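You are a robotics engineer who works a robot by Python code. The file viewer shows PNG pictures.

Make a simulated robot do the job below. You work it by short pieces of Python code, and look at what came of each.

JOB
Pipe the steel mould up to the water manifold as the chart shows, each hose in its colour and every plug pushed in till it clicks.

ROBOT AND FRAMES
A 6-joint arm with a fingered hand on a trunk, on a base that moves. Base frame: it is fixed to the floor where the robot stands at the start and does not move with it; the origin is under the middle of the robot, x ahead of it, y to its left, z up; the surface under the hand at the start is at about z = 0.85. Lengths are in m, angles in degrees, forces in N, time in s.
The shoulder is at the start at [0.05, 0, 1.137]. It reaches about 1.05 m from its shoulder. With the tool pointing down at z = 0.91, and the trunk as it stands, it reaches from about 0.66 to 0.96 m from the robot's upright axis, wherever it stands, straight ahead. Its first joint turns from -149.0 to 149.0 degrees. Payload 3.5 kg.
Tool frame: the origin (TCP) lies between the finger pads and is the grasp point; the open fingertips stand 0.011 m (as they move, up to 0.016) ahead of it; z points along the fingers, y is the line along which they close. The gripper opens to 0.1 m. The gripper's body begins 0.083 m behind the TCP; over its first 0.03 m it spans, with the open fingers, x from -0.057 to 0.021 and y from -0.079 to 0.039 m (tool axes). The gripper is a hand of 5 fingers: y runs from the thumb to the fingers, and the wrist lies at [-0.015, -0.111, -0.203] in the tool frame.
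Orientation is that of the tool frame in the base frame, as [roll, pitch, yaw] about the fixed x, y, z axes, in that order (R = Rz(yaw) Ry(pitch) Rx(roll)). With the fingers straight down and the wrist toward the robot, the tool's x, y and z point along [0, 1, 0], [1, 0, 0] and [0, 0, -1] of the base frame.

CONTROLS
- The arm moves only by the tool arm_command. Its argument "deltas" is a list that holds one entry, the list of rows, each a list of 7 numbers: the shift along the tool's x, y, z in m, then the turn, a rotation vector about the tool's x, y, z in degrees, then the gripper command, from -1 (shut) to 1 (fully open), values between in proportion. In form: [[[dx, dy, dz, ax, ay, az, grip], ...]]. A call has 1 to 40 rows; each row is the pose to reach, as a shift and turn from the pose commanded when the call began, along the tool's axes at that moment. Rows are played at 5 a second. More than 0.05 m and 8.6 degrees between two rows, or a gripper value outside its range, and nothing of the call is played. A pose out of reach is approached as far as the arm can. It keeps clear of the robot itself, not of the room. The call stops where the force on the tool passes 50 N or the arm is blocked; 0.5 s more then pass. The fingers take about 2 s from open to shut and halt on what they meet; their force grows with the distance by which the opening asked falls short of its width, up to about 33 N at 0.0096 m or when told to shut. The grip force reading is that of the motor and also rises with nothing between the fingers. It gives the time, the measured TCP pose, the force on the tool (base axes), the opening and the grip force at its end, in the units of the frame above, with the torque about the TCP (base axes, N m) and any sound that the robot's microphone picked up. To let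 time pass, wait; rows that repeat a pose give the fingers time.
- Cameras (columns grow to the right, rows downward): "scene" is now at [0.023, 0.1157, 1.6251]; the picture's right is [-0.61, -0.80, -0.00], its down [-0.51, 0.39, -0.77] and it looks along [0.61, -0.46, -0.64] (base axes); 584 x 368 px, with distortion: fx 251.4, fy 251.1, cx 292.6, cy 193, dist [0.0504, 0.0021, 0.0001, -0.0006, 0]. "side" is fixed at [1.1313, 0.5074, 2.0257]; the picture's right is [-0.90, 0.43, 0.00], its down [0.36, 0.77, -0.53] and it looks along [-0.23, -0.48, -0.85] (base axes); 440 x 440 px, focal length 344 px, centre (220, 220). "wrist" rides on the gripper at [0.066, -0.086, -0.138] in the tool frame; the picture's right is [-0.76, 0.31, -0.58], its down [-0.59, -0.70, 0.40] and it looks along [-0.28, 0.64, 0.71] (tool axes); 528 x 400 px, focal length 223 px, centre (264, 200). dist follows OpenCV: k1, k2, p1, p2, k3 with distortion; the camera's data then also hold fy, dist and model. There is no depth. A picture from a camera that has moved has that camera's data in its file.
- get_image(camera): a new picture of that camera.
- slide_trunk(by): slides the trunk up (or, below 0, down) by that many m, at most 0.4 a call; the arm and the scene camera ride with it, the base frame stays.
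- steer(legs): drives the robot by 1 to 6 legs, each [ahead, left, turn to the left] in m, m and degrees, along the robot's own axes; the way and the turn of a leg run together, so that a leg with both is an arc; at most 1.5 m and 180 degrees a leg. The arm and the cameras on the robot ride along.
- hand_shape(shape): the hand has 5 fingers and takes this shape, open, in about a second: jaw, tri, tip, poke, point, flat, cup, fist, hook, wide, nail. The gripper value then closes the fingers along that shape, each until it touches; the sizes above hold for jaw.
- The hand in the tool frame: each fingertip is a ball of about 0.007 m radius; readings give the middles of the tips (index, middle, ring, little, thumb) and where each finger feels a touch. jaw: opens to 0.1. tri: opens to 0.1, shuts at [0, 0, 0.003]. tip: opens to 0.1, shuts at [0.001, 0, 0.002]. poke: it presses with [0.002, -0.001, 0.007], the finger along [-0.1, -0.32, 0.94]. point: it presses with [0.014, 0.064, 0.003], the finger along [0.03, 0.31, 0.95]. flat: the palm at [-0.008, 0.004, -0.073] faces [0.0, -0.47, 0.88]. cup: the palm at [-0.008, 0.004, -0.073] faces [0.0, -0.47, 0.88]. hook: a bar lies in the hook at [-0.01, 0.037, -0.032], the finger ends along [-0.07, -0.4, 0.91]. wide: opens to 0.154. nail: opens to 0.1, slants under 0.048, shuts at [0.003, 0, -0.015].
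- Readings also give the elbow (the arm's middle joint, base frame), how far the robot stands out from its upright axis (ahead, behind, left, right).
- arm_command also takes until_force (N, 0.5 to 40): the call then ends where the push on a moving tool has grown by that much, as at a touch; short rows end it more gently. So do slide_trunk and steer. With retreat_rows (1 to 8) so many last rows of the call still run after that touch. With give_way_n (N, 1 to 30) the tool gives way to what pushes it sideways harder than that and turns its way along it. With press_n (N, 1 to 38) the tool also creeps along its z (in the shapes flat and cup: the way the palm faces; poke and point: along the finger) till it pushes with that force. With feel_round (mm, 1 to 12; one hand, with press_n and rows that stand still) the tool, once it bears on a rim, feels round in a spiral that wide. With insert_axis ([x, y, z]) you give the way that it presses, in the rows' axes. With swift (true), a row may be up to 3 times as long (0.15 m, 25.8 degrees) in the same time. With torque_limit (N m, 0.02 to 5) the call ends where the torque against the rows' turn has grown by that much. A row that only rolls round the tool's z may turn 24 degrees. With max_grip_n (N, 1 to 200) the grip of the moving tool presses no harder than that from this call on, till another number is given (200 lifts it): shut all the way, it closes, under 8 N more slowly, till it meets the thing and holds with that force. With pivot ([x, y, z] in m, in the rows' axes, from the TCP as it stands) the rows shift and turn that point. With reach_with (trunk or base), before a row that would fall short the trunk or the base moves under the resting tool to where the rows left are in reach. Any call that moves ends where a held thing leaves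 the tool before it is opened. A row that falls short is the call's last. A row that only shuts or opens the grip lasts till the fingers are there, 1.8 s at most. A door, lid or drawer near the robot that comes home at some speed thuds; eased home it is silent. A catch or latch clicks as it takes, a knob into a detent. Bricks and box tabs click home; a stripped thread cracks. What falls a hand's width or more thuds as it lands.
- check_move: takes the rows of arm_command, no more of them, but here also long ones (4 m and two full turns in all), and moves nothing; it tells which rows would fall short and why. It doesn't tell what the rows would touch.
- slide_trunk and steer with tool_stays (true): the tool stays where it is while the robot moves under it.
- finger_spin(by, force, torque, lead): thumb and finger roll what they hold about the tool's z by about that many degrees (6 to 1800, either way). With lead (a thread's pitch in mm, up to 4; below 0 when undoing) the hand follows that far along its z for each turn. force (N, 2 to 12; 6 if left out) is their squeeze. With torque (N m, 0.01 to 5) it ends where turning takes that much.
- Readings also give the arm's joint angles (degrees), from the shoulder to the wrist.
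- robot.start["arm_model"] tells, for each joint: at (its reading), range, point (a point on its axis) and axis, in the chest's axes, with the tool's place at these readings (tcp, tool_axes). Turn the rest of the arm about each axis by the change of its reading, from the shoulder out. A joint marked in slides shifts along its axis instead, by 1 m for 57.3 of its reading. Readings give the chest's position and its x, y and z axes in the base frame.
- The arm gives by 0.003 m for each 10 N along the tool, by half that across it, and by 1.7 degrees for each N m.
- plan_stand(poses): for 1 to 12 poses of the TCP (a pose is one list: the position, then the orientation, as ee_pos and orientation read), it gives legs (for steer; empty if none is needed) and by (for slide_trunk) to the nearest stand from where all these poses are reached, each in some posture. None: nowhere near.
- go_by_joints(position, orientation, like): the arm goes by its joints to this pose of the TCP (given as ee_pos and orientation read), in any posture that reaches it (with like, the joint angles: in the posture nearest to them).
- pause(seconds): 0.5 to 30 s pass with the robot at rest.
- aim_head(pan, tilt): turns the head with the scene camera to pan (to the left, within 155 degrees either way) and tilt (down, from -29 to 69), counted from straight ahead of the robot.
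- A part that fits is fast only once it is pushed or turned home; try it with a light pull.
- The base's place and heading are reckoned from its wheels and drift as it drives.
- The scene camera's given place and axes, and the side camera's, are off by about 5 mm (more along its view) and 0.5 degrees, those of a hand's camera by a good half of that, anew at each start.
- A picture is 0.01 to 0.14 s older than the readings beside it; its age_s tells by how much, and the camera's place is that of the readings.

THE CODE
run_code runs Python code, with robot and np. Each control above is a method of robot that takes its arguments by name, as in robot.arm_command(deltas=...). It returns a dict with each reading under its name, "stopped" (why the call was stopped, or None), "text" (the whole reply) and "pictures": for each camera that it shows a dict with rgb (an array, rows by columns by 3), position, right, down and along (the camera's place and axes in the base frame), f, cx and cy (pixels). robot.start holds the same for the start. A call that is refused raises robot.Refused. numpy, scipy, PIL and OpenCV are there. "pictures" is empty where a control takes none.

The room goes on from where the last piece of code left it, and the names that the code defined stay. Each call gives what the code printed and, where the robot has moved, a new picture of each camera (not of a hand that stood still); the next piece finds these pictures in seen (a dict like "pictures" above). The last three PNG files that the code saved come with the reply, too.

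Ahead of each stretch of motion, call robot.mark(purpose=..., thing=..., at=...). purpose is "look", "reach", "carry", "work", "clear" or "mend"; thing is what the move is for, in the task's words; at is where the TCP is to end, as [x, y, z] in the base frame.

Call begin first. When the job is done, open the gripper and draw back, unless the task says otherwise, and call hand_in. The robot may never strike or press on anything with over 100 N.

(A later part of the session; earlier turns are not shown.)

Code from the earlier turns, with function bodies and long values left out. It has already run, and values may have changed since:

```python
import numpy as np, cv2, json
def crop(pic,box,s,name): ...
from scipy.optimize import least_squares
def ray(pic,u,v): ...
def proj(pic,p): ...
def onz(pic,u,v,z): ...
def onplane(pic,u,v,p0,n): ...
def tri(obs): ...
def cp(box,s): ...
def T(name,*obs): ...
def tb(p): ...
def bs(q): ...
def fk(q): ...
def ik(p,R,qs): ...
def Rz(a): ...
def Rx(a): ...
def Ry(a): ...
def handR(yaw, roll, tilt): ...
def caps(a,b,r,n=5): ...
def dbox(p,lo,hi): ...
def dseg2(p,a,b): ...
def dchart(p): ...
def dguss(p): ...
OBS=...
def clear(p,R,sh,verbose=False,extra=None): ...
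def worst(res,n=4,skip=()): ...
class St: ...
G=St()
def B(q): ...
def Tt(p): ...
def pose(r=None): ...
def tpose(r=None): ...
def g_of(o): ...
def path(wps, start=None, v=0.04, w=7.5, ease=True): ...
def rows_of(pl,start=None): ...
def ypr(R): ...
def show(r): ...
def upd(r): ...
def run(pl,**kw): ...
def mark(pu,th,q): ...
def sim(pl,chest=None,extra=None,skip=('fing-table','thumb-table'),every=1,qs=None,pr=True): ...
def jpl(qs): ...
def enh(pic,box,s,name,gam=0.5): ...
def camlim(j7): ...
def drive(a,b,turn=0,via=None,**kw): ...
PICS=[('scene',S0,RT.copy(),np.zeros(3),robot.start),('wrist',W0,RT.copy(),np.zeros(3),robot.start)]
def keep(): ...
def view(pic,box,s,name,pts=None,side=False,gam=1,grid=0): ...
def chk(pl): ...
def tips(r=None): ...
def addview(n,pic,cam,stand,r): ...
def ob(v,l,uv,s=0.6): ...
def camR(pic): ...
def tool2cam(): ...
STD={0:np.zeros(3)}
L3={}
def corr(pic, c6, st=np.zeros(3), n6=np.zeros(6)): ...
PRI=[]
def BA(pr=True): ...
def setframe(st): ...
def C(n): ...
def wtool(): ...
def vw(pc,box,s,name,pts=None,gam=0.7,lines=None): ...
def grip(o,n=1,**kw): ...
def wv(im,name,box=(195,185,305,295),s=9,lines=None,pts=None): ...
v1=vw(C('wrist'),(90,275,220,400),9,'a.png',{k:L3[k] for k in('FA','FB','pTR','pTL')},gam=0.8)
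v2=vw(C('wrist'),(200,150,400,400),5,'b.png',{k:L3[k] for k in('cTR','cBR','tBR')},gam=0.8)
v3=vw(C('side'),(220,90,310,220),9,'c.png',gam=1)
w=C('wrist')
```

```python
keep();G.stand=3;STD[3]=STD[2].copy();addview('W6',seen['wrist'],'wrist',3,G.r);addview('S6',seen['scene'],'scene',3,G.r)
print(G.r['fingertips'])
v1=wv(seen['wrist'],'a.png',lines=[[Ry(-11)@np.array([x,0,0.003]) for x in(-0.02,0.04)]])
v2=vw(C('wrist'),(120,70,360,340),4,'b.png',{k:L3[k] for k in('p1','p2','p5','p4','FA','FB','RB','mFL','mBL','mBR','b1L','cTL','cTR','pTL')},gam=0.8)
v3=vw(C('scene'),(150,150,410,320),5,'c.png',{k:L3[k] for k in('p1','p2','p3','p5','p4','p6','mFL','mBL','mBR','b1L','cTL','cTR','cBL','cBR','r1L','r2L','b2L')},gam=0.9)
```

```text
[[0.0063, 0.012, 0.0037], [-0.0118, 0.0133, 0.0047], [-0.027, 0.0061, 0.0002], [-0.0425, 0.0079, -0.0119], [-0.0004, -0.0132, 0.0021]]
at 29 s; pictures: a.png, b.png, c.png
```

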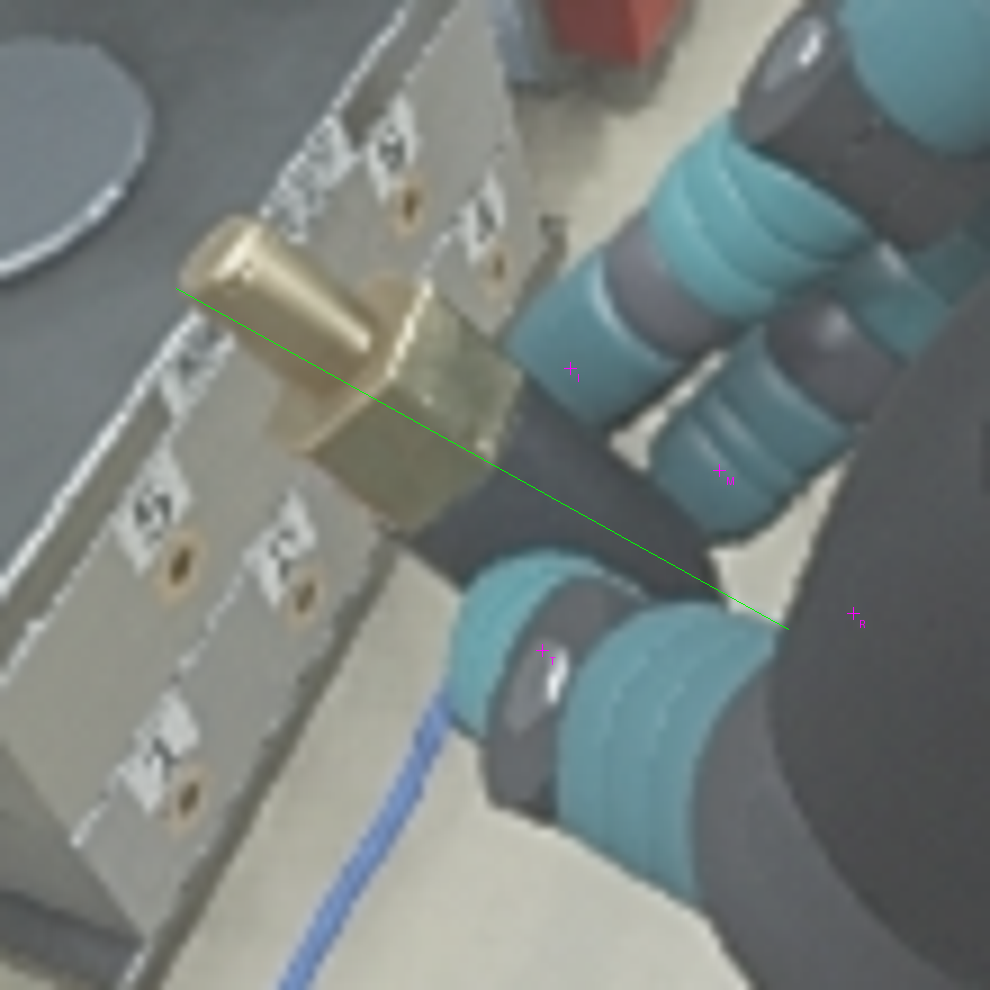

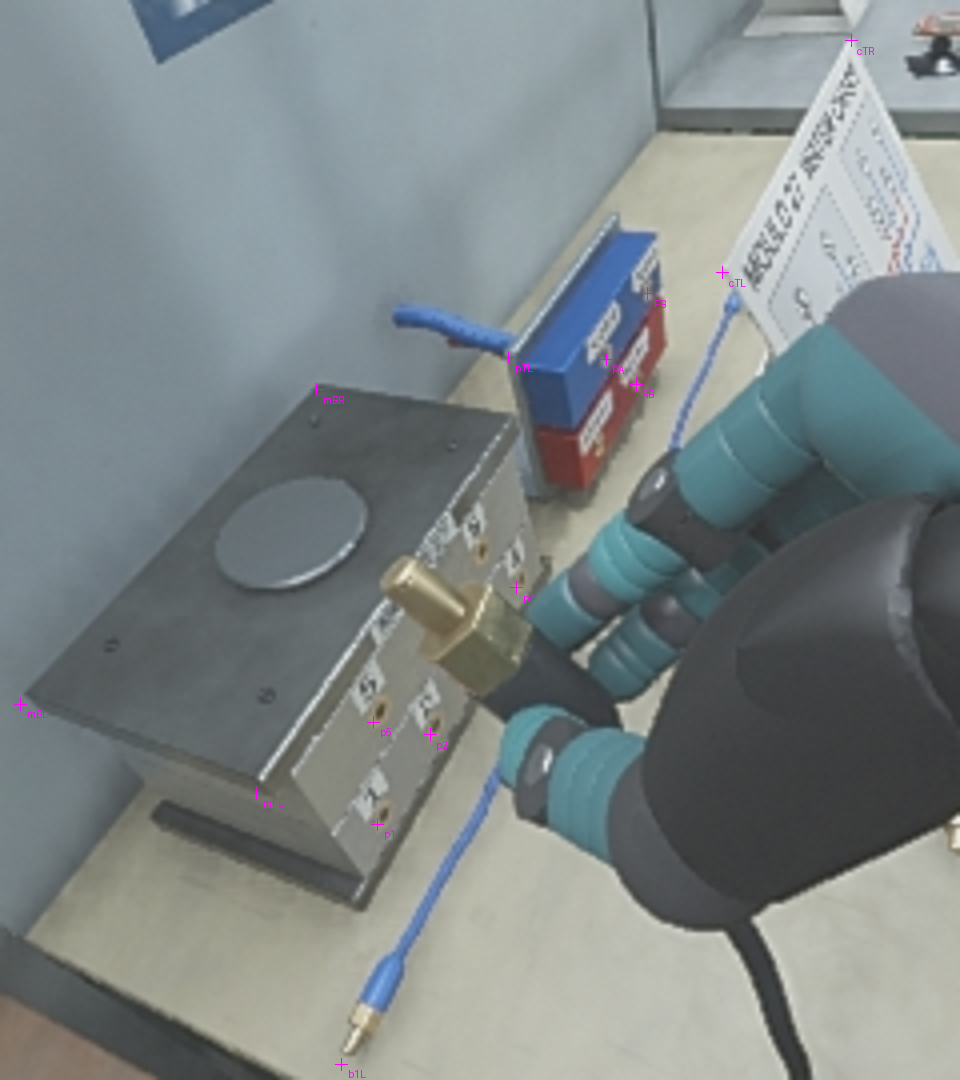

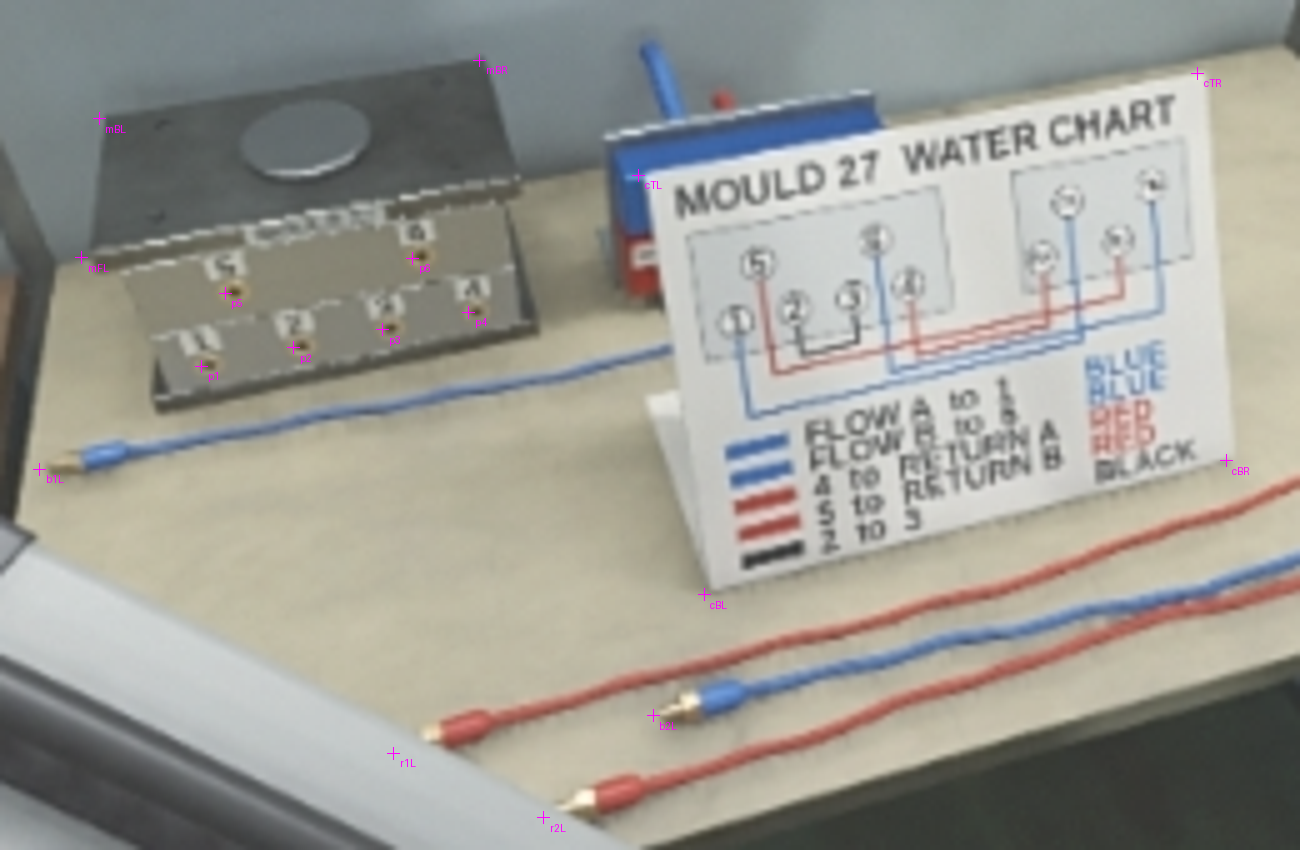

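```python
for l,uv in dict(p1=v1(187,799),p2=v1(304,597),p5=v1(178,566),p4=v1(498,267),p6=v1(409,205),mFL=v2(262,781),mBL=v2(24,696),mBR=v2(321,384),mFR=v2(514,415),b1L=v2(347,1054),cTL=v2(727,268),cTR=v2(853,41),pTL=v2(513,354),pTR=v2(615,215),RA=v2(599,447),tBR=v2(660,131)).items(): ob('W6',l,uv)
for l,uv in dict(p1=v3(209,365),p2=v3(301,346),p3=v3(391,328),p4=v3(476,311),p5=v3(234,292),p6=v3(421,256),mFL=v3(90,254),mFR=v3(521,178),mBL=v3(107,118),mBR=v3(486,59),cTL=v3(645,174),cTR=v3(1204,72),cBL=v3(713,591),cBR=v3(1234,460),b1L=v3(48,467),b2L=v3(661,714),pTL=v3(607,134),pTR=v3(873,94)).items(): ob('S6',l,uv)
PRI.append(lambda L:[(L['RA'][0]-L['RB'][0])/0.0005,(L['RA'][2]-L['RB'][2])/0.0005])
BA();setframe(STD[3]);print({l:L3[l] for l in('FA','FB','RA','RB','p1','p2','p3','p4','p5','p6')})
PL=dict(rp=0.0046,s1=0.014,s2=0.0268,rh=0.0102,rs=0.009,s3=0.0495)
def plugR(pitch,yaw,roll=0): # tool frame; pitch>0: nose toward +z(tool) i.e. hand tilted back by pitch when plug is level
    return Rz(yaw)@Ry(-pitch)@Rx(roll)
def plugpts(x,pl=PL):
    R=plugR(*x[3:6]);an=np.radians(np.arange(6)*60)
    ring=lambda s,r,an:(np.c_[-s*np.ones(len(an)),r*np.cos(an),r*np.sin(an)])@R.T+x[:3]
    return R,ring(pl['s1'],pl['rh'],an),ring(pl['s2'],pl['rh'],an),ring
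def pluglines(x,pl=PL):
    R,F,Bk,ring=plugpts(x,pl);an=np.linspace(0,2*np.pi,25)
    return [np.vstack([F,F[:1]]),np.vstack([Bk,Bk[:1]]),ring(0.001,pl['rp'],an),ring(pl['s1'],pl['rp'],an),ring(pl['s3'],pl['rs'],an)]+[np.array([a,b]) for a,b in zip(F,Bk)]
def fitplug(tip,F,Bk,pc=None,y0=0.0,z0=0.004,pr=True):
    pc=pc or wtool();best=None
    def f(x):
        R,Fm,Bm,_=plugpts(x);res=[(proj(pc,x[:3])-tip)/0.4]
        for obs,M in((F,Fm),(Bk,Bm)):
            pm=proj(pc,M)
            for o in obs: d=pm-o;res.append(d[np.argmin(np.linalg.norm(d,axis=1))]/0.5)
        c=x[:3]-R[:,0]*x[0]/R[0,0];res.append([(c[1]-y0)/0.0008,(c[2]-z0)/0.002,x[4]/4,(x[3]-8)/30])
        return np.concatenate(res)
    for ro in range(0,60,10):
        for pi in(-5,10):
            s=least_squares(f,[0.037,0,0.003+0.037*np.sin(np.radians(pi)),pi,0,ro],x_scale=[1e-3]*3+[1,1,1])
            if best is None or s.cost<best.cost: best=s
    x=best.x;R=plugR(*x[3:6]);sg=np.sqrt(np.diag(np.linalg.inv(best.jac.T@best.jac)))
    if pr: print('tip',x[:3],'pitch,yaw,roll',x[3:].round(1),'centre',x[:3]-R[:,0]*x[0]/R[0,0],'cost',round(best.cost,1),'sig',sg)
    return x
x=fitplug(v1(218,254),[v1(430,286),v1(372,398),v1(305,455),v1(385,275)],[v1(522,375),v1(478,462),v1(410,535)],z0=0.007)
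wv(seen['wrist'],'a.png',lines=pluglines(x))
x1=fitplug(v1(180,288),[v1(380,287),v1(330,372),v1(272,458)],[v1(497,355),v1(455,443),v1(403,535)],z0=0.0035)
wv(PICS[-7][1] if False else [p for p in PICS if p[0]=='wrist'][-4][1],'b.png',lines=pluglines(x1),pts={})
```

```text
cost 26.140494529674783 484
{'scene': array([ 2.7 ,  2.01, -6.18, -0.01, -0.1 ,  0.21]), 'wrist': array([-1.62,  2.22,  5.2 , -0.08, -0.13, -0.21]), 'side': array([-0.86, -0.19, -0.34, -0.21, -0.03, -0.12])}
{0: array([0., 0., 0.]), 1: array([ 2.94, -3.89, -0.03]), 2: array([ 1.75, -1.69, -0.01]), 3: array([1.32, 3.25, 0.02])}
[('W2', 'tBR', array([-1.6, -0.1])), ('tips', [[-0.3, 0.1], [0.9, -0.3], [1.4, 0.3], [-0.6, -0.1], [-0.2, 0.6], [-0.4, -0.0], [-0.1, -0.3]])]
{'FA': array([0.9242, 0.238 , 0.9649]), 'FB': array([0.9245, 0.1286, 0.965 ]), 'RA': array([0.9245, 0.2803, 0.8955]), 'RB': array([0.9245, 0.1794, 0.8955]), 'p1': array([0.9239, 0.6581, 0.8962]), 'p2': array([0.9239, 0.588 , 0.8963]), 'p3': array([0.9239, 0.5178, 0.8963]), 'p4': array([0.9239, 0.4475, 0.8963]), 'p5': array([0.924 , 0.6232, 0.9661]), 'p6': array([0.924 , 0.4826, 0.9661])}
tip [0.0372 0.0032 0.0084] pitch,yaw,roll [-0.3  3.5 -1.8] centre [0.     0.0009 0.0086] cost 42.7 sig [0.0003 0.0007 0.0011 1.3047 0.7988 1.3054]
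tip [0.0375 0.003  0.0154] pitch,yaw,roll [17.2  4.3 59.1] centre [0.     0.0002 0.0037] cost 2.3 sig [0.0003 0.0007 0.0011 1.1562 0.876  1.3091]
at 29 s; pictures: a.png, b.png
```

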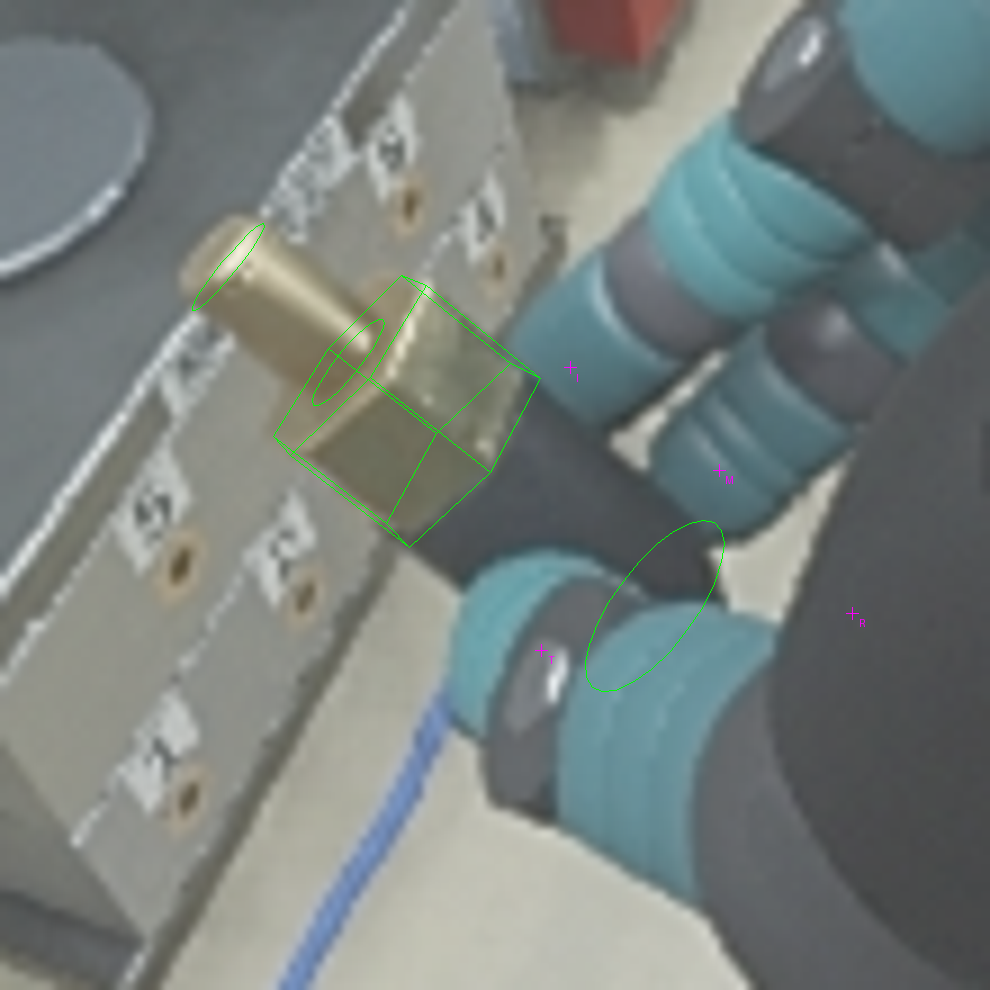

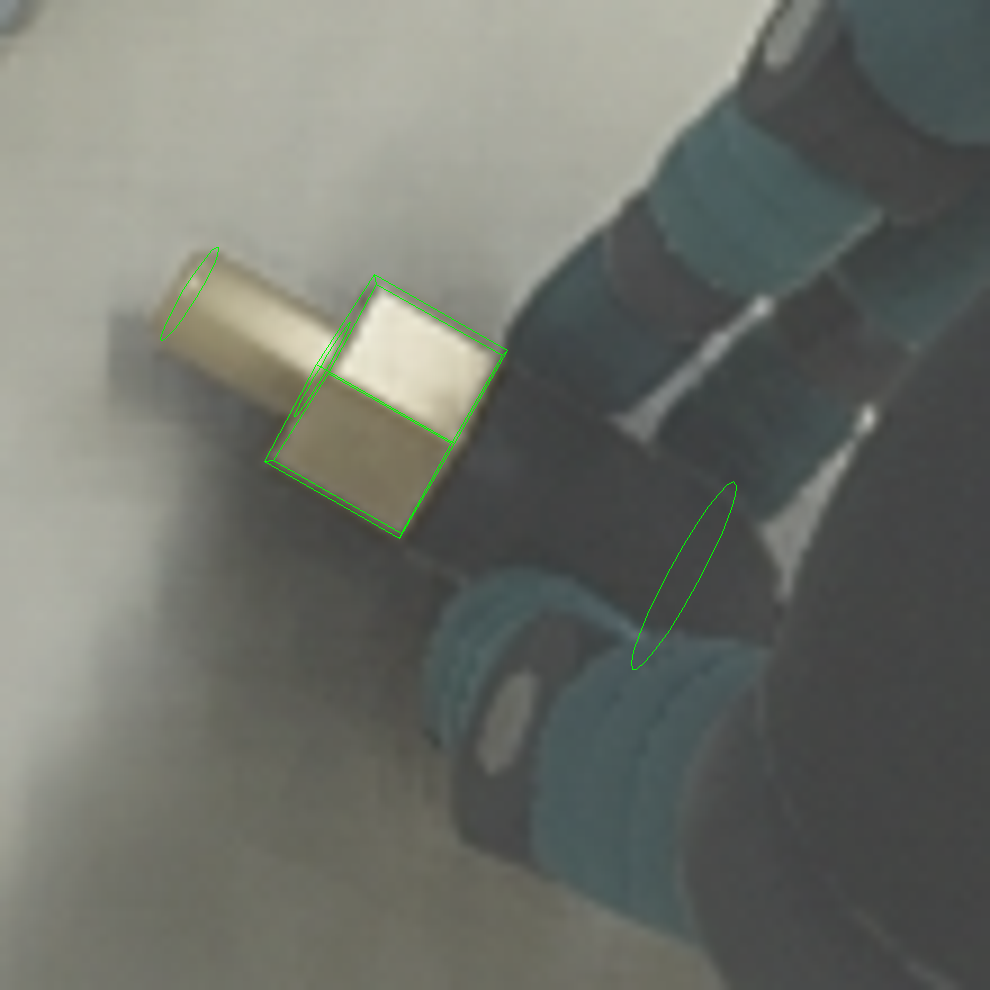

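```python
OBS['manif']=lambda p:np.minimum(dbox(p,[0.924,0.089,0.85],[0.965,0.316,1.01]),dbox(p,[0.963,0.083,0.85],[0.971,0.321,1.02]))
OBS['mould']=lambda p:np.minimum(dbox(p,[0.924,0.41,0.85],[1.10,0.695,1.024]),dbox(p,[0.921,0.396,1.005],[1.10,0.708,1.024]))
pl=path([([0.72,0.68,1.20],handR(-8,0,42)),([0.78,0.58,1.04],handR(-15,0,25)),([0.81,0.535,0.92],handR(-15,0,8)),([0.813,0.53,0.878],handR(-15,1,6))],v=0.045)
sim(pl,every=3)
if chk(pl):
    mark('carry','black hose',pl[-1][0]);r=run(pl,max_grip_n=11);print(r['fingertips'])
```

```text
0 [0.693 0.738 1.266] [ -35.  115.    8.  -61. -112.  133.] 0.0 [('arm-table', 0.2458), ('fing-mould', 0.3198)]
3 [0.73  0.661 1.174] [ -26.  108.    7.  -55. -113.  139.] 0.0 [('thumb-mould', 0.2285), ('fing-mould', 0.233)]
6 [0.769 0.597 1.073] [ -16.  100.    7.  -46. -110.  138.] 0.0 [('thumb-mould', 0.1439), ('fing-mould', 0.1492)]
9 [0.802 0.546 0.963] [  -7.   92.    9.  -36. -107.  132.] 0.0 [('thumb-mould', 0.097), ('cam-mould', 0.1056)]
12 [0.813 0.53  0.878] [  -4.   85.   10.  -33. -105.  129.] 0.0 [('cam-mould', 0.0177), ('palm-table', 0.0791)]
worst [('cam-mould', 0.0177), ('palm-table', 0.0791), ('thumb-mould', 0.0842), ('wrist-mould', 0.0848), ('palm-mould', 0.0897)]
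every row is in reach
t 36.0 stop None TCP(table) [0.8138 0.5316 0.8776] yaw/roll/tilt [-15.2   1.    6.3] F [ 0.5 -0.7 -0.3] open 0.008 gf 11.0 q [-4.6, 84.7, 0.0, 10.4, -32.7, -105.3, 129.9]
   touch [[0.0068, 0.0087, 0.0041], [-0.0102, 0.0075, 0.0068], None, None, [0.0011, -0.0092, 0.004]]
   joints allow a turn about the tool's z of [30.0, -270.0]
[[0.0067, 0.012, 0.0022], [-0.0102, 0.0125, 0.0045], [-0.027, 0.0061, 0.0002], [-0.0425, 0.0079, -0.0119], [0.0009, -0.0146, 0.0028]]
at 36 s; pictures: scene, wrist, side
```

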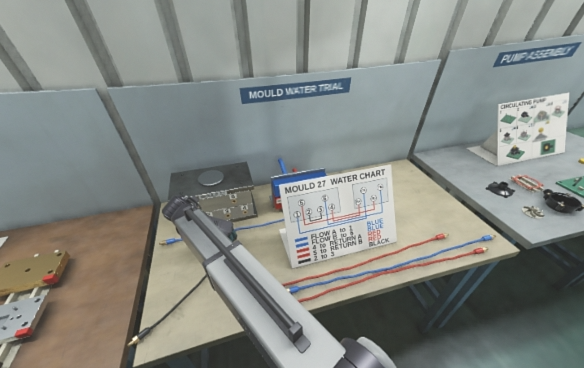

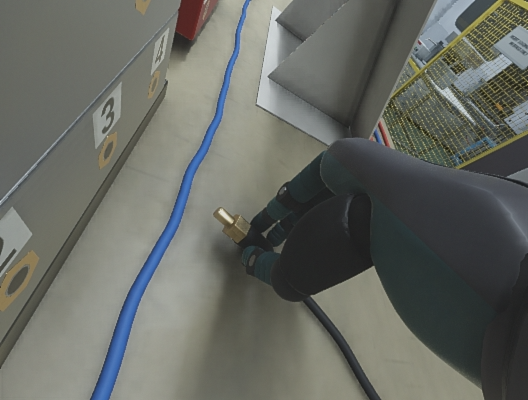

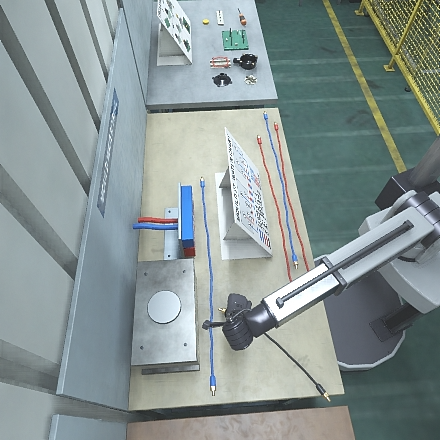

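```python
keep();addview('W7',seen['wrist'],'wrist',3,G.r)
v1=vw(C('wrist'),(80,60,180,190),8,'a.png',{k:L3[k] for k in('p3','p4')},gam=0.8)
v2=vw(C('wrist'),(0,230,70,330),10,'b.png',{k:L3[k] for k in('p2',)},gam=0.8)
v3=wv(seen['wrist'],'c.png',box=(200,195,290,285),s=11)
```

```text
at 36 s; pictures: a.png, b.png, c.png
```

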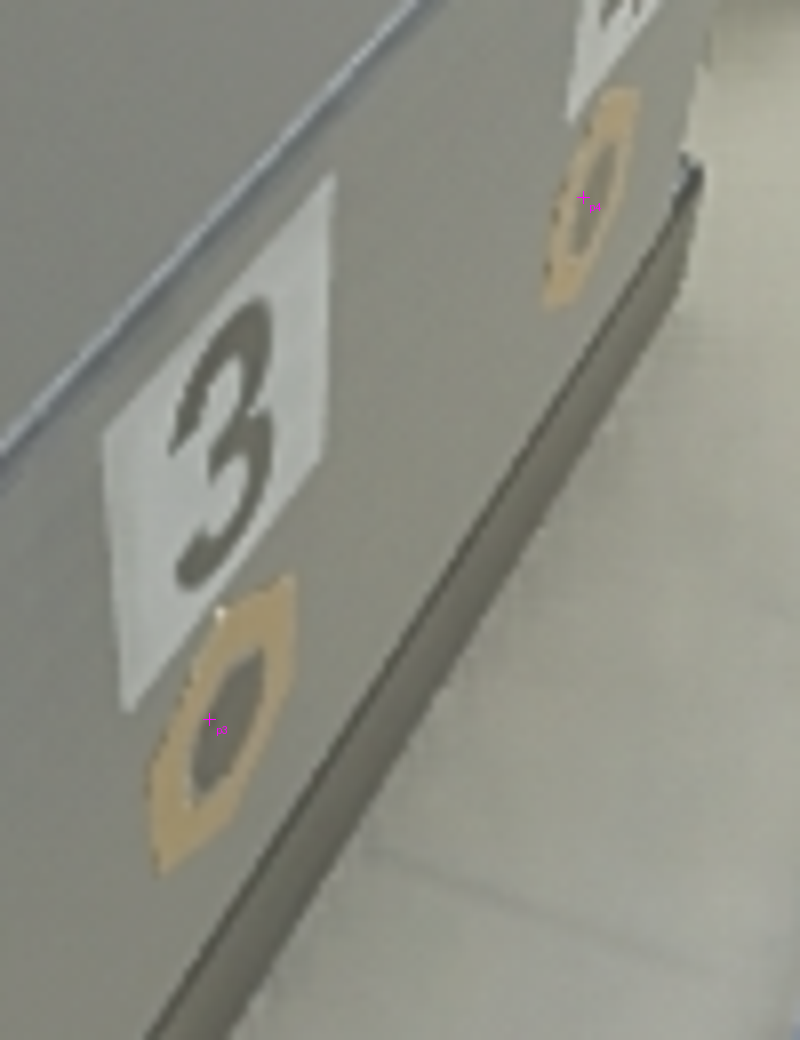

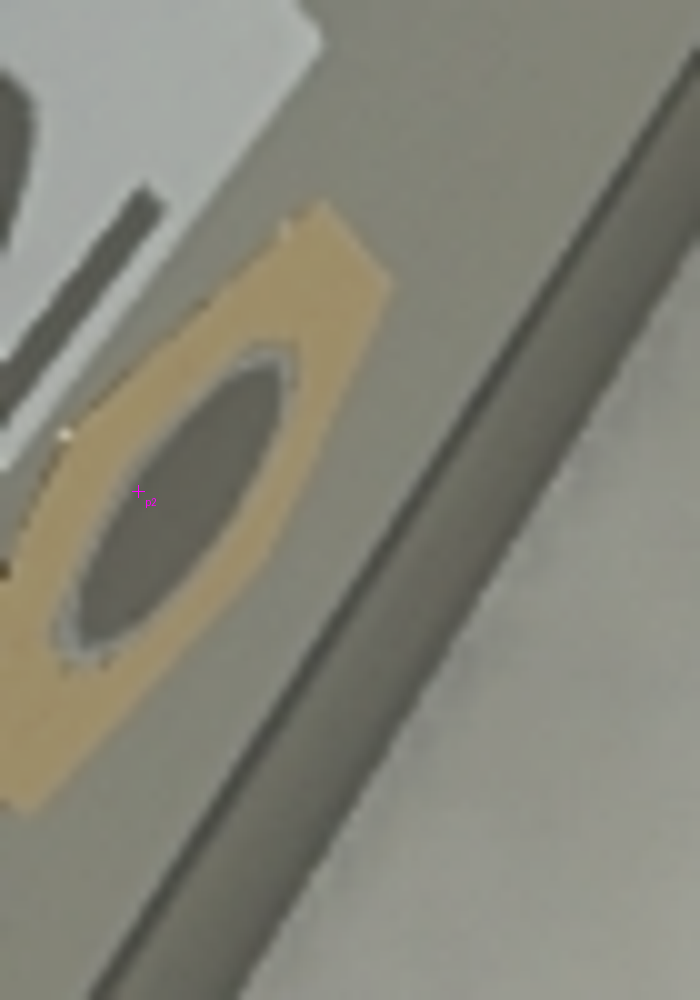

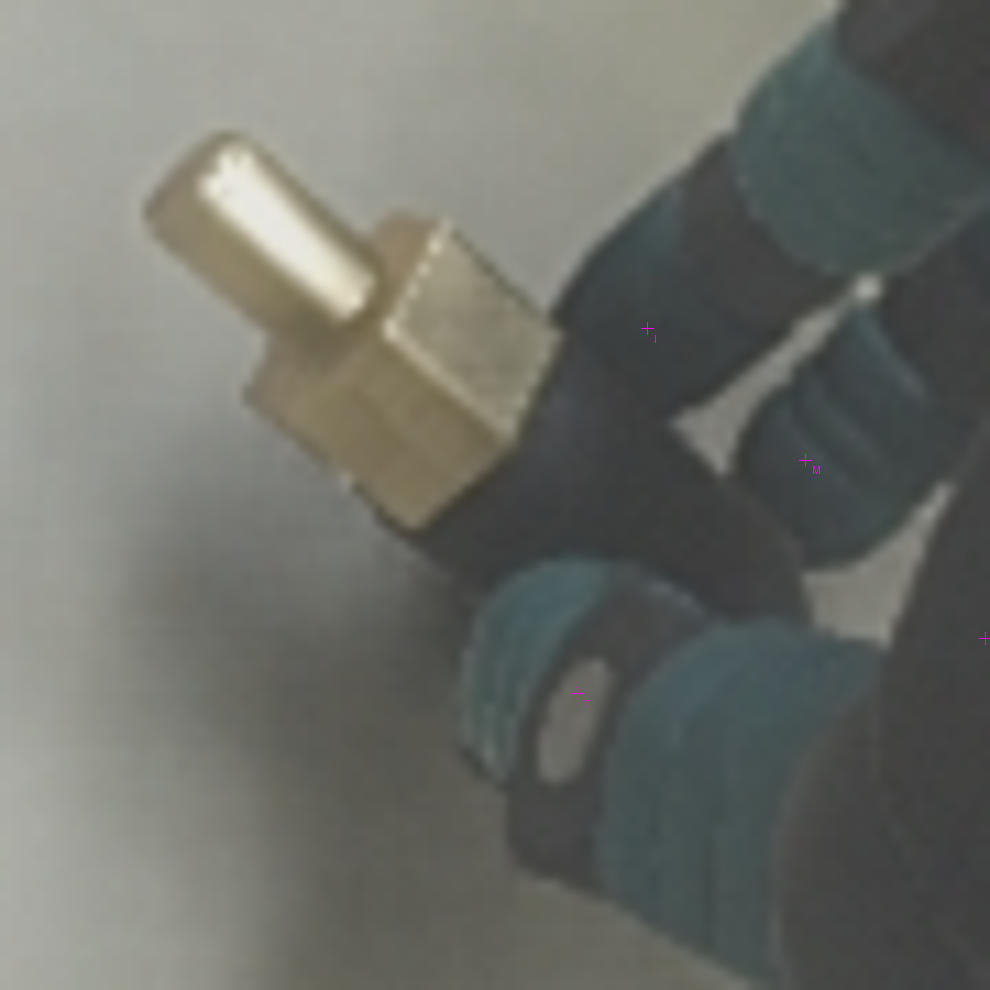

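```python
ob('W7','p3',v1(228,727),0.4);ob('W7','p4',v1(594,199),0.4);ob('W7','p2',v2(180,505),0.4)
Rk=handR(-15,2,8);p,_=tpose()
mark('mend','black hose',[0.813,0.53,0.863])
pl=[(p+[0,0,-0.004],Rk,G.grip),(p+[0,0,-0.007],Rk,g_of(0.024))]+[(p+[0,0,-0.007],Rk,g_of(0.024))]*3
r=run(pl);print(r['fingertips'])
r=run(path([([p[0],p[1],0.857],Rk)],v=0.004),until_force=5.0);print(r['fingertips'])
im0=robot.get_image(camera='wrist')['pictures']['wrist']
v3=wv(im0,'c.png',box=(200,195,290,285),s=11,lines=[[Ry(-8)@np.array([x,0,0.003]) for x in(-0.02,0.04)]])
```

```text
t 37.5 stop None TCP(table) [0.8123 0.5308 0.8706] yaw/roll/tilt [-14.7   2.    7.8] F [ 0.   0.2 -0.2] open 0.0256 gf 0.1 q [-5.2, 83.7, 0.0, 10.2, -34.2, -104.2, 130.9]
   mean force [-0.4, 0.1, 0.13]
   joints allow a turn about the tool's z of [30.0, -280.0]
[[0.006, 0.0201, 0.0035], [-0.0108, 0.0197, 0.0046], [-0.0269, 0.0186, -0.0002], [-0.0425, 0.0194, -0.0113], [0.0, -0.0198, 0.0015]]
t 39.2 stop stopped in row 6: the force on the tool changed by as much as was asked; the commanded pose now lies on the row's line, as far along as the tool got TCP(table) [0.8134 0.5314 0.8644] yaw/roll/tilt [-15.3   2.1   7.9] F [-0.1 -1.7  2.4] open 0.0217 gf 0.1 q [-5.1, 83.1, 0.0, 10.4, -34.1, -104.0, 131.7]
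   touch [None, [-0.0156, 0.0206, 0.012], None, None, [-0.0056, -0.0205, 0.0131]]
   joints allow a turn about the tool's z of [40.0, -290.0]
   stopped in row 6 the force on the tool changed by as much as was asked; the commanded pose now lies on the row's line, as far along as the tool got
[[0.0055, 0.0192, 0.0043], [-0.0108, 0.0197, 0.0046], [-0.027, 0.0195, -0.0005], [-0.0429, 0.0246, -0.0114], [-0.0003, -0.0207, 0.0033]]
at 39 s; pictures: scene, wrist, side, c.png
```

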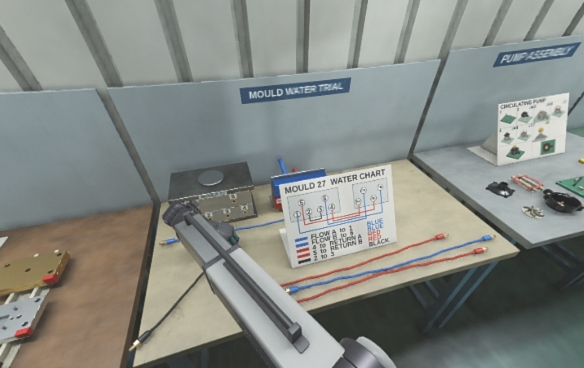

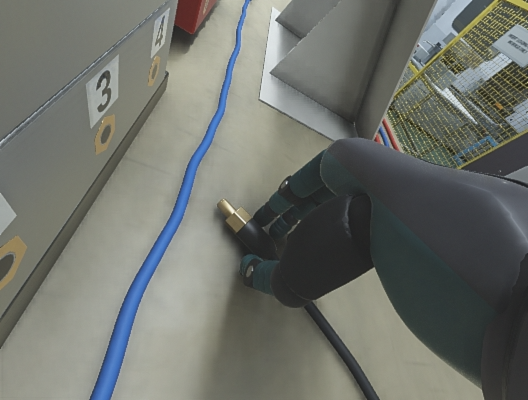

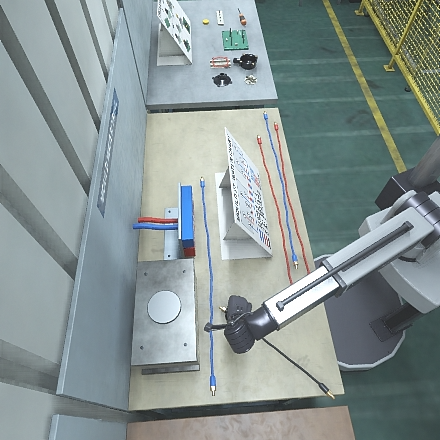

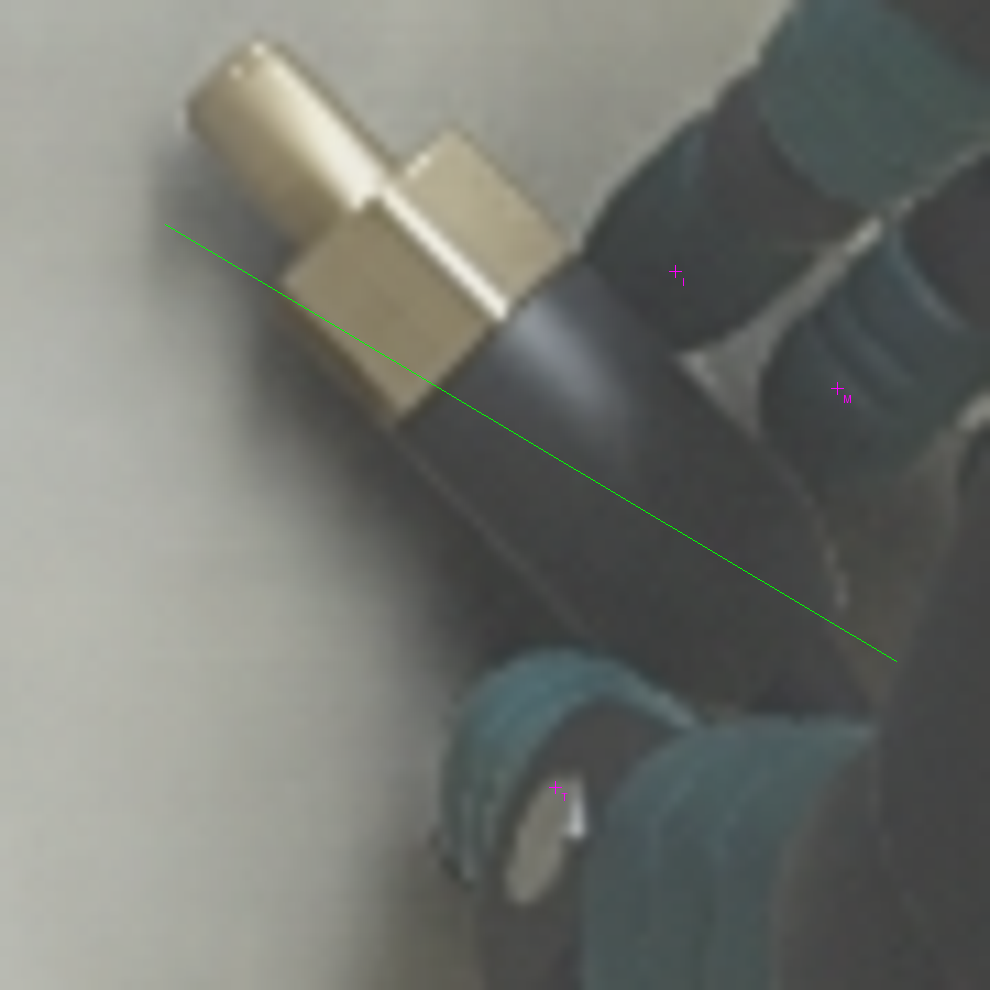

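```python
keep();addview('W8',seen['wrist'],'wrist',3,G.r)
IMG={'b0':im0}
p,R=tpose();Rk=Rz(-14)@R
r=run([(p,Rz(-7)@R,G.grip),(p,Rk,G.grip)])
r=grip(0.004,max_grip_n=14)
IMG['b1']=robot.get_image(camera='wrist')['pictures']['wrist']
p,R=tpose();Ri=handR(0,0,8)
tg=L3['p3']+[-0.085,0,0.004]
mark('carry','black hose',tg)
r=run(path([(p+[0.005,-0.003,0.02],handR(-20,1,8)),(tg,Ri)],v=0.025));print(r['fingertips'])
IMG['b2']=robot.get_image(camera='wrist')['pictures']['wrist']
v2=wv(IMG['b1'],'a.png',box=(200,195,290,285),s=11,lines=[[Ry(-8)@np.array([x,0,0.003]) for x in(-0.02,0.04)]])
v3=wv(IMG['b2'],'b.png',box=(200,195,290,285),s=11,lines=[[Ry(-8)@np.array([x,0,0.003]) for x in(-0.02,0.04)]])
```

```text
t 40.0 stop None TCP(table) [0.8131 0.5329 0.8635] yaw/roll/tilt [-29.    2.2   8. ] F [ 0.4 -0.5  1.6] open 0.0254 gf 0.0 q [-4.0, 83.3, 0.0, 11.9, -29.4, -110.7, 142.8]
   touch [None, [-0.0153, 0.0199, 0.0117], None, None, [-0.0052, -0.0205, 0.0103]]
   joints allow a turn about the tool's z of [10.0, -290.0]
t 41.1 stop None TCP(table) [0.8136 0.5326 0.8638] yaw/roll/tilt [-28.9   2.2   7.8] F [-1.  -0.8  2.7] open 0.0174 gf 14.0 q [-4.0, 83.3, 0.0, 11.9, -29.4, -110.7, 142.6]
   mean force [-0.38, -0.44, 3.18]
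   touch [[0.0058, 0.0098, 0.0039], [-0.0117, 0.0109, 0.0069], None, None, [0.0005, -0.0075, 0.002]]
   joints allow a turn about the tool's z of [10.0, -290.0]
tips [[0.0057, 0.0155, 0.0041], [-0.0102, 0.0132, 0.003], [-0.0276, 0.0101, 0.0001], [-0.0424, 0.0134, -0.0103], [-0.0003, -0.0137, 0.0023]]
t 42.7 stop None TCP(table) [0.8387 0.515  0.899 ] yaw/roll/tilt [-0.2  0.2  7.9] F [ 0.1  1.1 -1.1] open 0.0146 gf 10.0 q [-3.1, 86.4, 0.0, 9.1, -36.7, -95.7, 116.4]
   touch [[0.0075, 0.0099, 0.0033], [-0.0091, 0.0082, 0.0036], None, None, [0.0, -0.0086, 0.0023]]
   joints allow a turn about the tool's z of [50.0, -260.0]
[[0.0074, 0.0151, 0.0026], [-0.0112, 0.0123, 0.0033], [-0.0275, 0.0088, 0.0002], [-0.0425, 0.0107, -0.0113], [0.0011, -0.0141, 0.0025]]
at 43 s; pictures: scene, wrist, side, a.png, b.png
```

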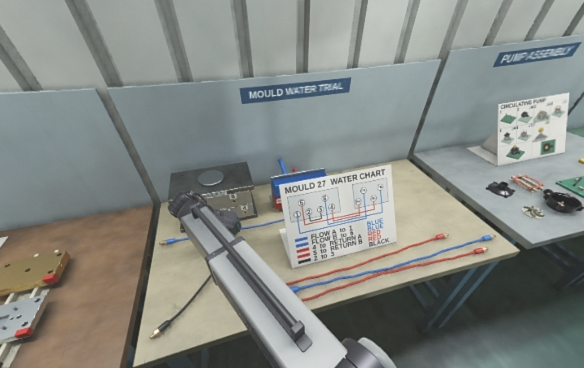

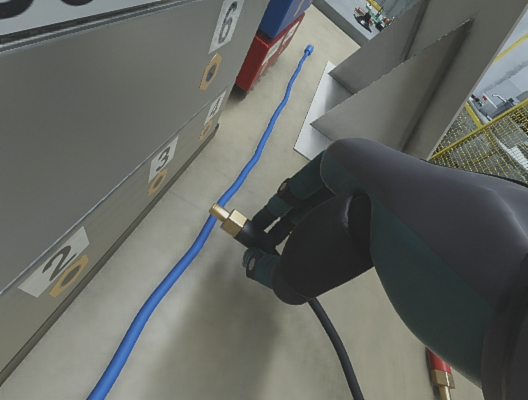

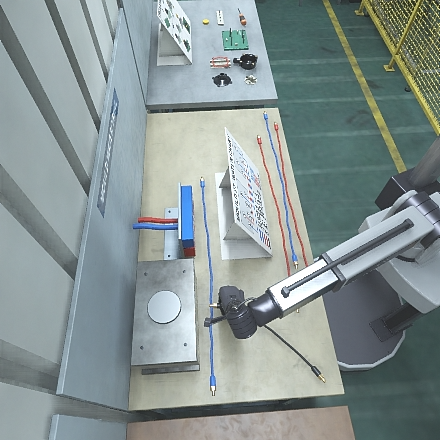

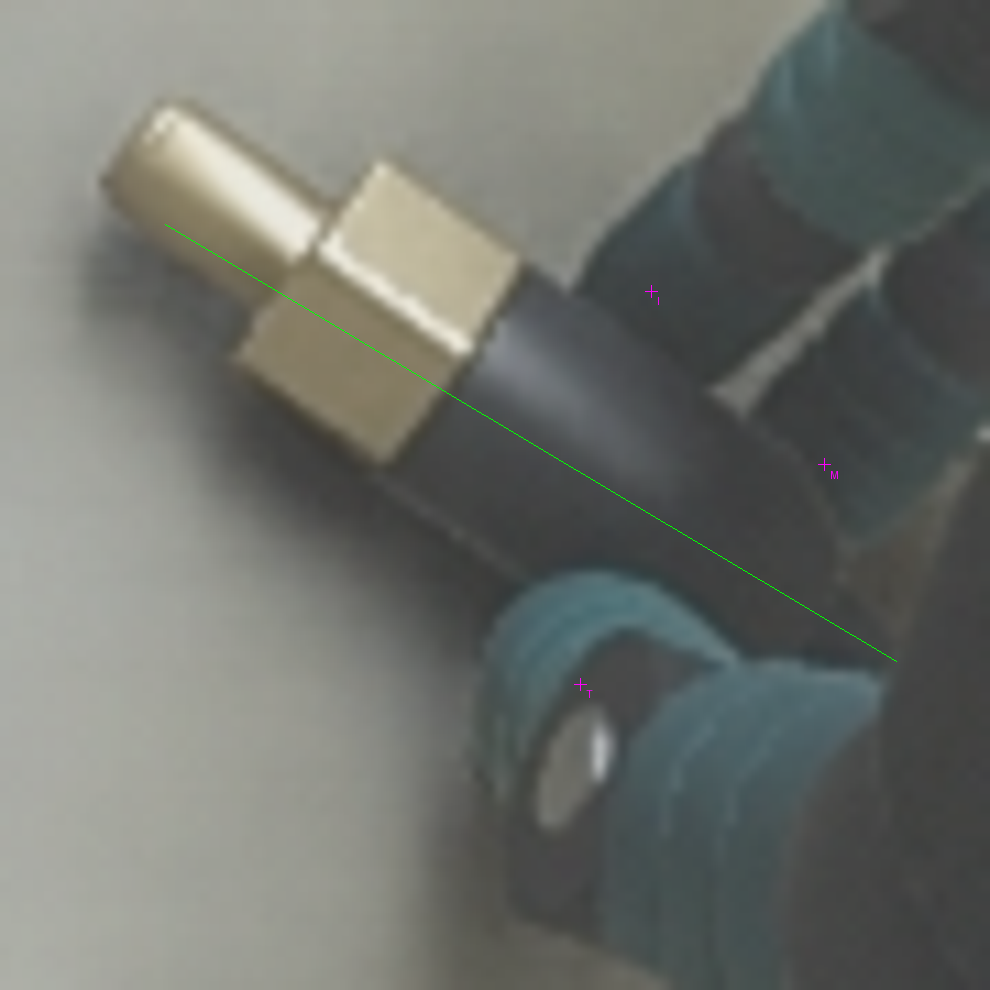

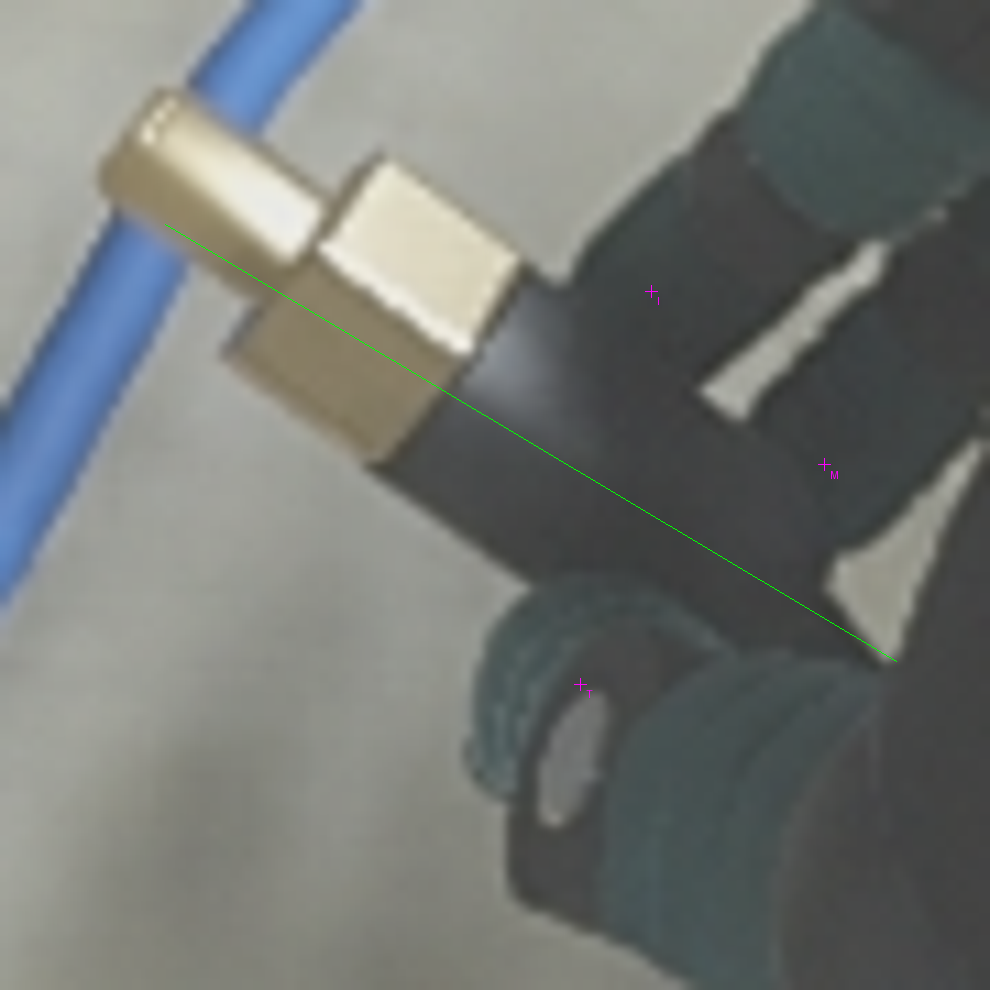

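```python
keep();addview('W9',seen['wrist'],'wrist',3,G.r)
c11=cp((200,195),11);c9=cp((195,185),9)
sets=[(c9(180,288),[c9(380,287),c9(330,372),c9(272,458)],[c9(497,355),c9(455,443),c9(403,535)],11),
 (c11(222,75),[c11(455,128),c11(375,196),c11(282,282)],[c11(578,252),c11(500,322),c11(400,425)],8),
 (c11(137,140),[c11(383,158),c11(315,252),c11(233,360)],[c11(522,258),c11(462,360),c11(385,465)],8)]
pc=wtool()
def fall(z):
    pl=dict(PL);pl.update(s1=z[0],s2=z[1],rh=z[2]);res=[]
    for i,(tip,F,Bk,pi) in enumerate(sets):
        x=z[3+6*i:9+6*i];R,Fm,Bm,_=plugpts(x,pl);res.append((proj(pc,x[:3])-tip)/0.3)
        for obs,M in((F,Fm),(Bk,Bm)):
            near=np.argsort(np.linalg.norm(M-pc['position'],axis=1))[:4];pm=proj(pc,M[near])
            for o in obs: d=pm-o;res.append(d[np.argmin(np.linalg.norm(d,axis=1))]/0.3)
        c=x[:3]-R[:,0]*x[0]/R[0,0];res.append([(c[2]-0.004)/0.001,(x[3]-pi)/1.5])
    return np.concatenate(res)
z0=np.r_[0.014,0.0268,0.0098,[0.0375,0.001,0.011,11,1,59],[0.034,0.012,0.009,8,17,59],[0.04,0.004,0.009,8,6,59]]
s=least_squares(fall,z0,x_scale=[1e-3]*3+([1e-3]*3+[1]*3)*3);print(s.cost,s.x[:3]);print(s.x[3:].reshape(3,6))
for i in range(3):
    x=s.x[3+6*i:9+6*i];R=plugR(*x[3:6]);print(x[:3]-R[:,0]*x[0]/R[0,0])
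PL.update(s1=s.x[0],s2=s.x[1],rh=s.x[2])
wv(IMG['b1'],'a.png',box=(200,195,290,285),s=11,lines=pluglines(s.x[15:21]),pts={})
v1=vw(C('wrist'),(135,45,235,205),7,'b.png',{k:L3[k] for k in('p3','p4','p6')},gam=0.8)
v2=vw(C('wrist'),(30,235,110,315),10,'c.png',{k:L3[k] for k in('p2',)},gam=0.8)
```

```text
13.470152995407993 [0.0142 0.0262 0.0095]
[[ 0.0377  0.0016  0.0129 13.5411  2.4593 58.5378]
 [ 0.0406  0.0138  0.0103  8.1659 17.4883 62.9153]
 [ 0.0434  0.0054  0.0109  9.0114  5.774  61.5245]]
[ 0.     -0.      0.0038]
[0.     0.001  0.0042]
[0.     0.0011 0.004 ]
at 43 s; pictures: a.png, b.png, c.png
```

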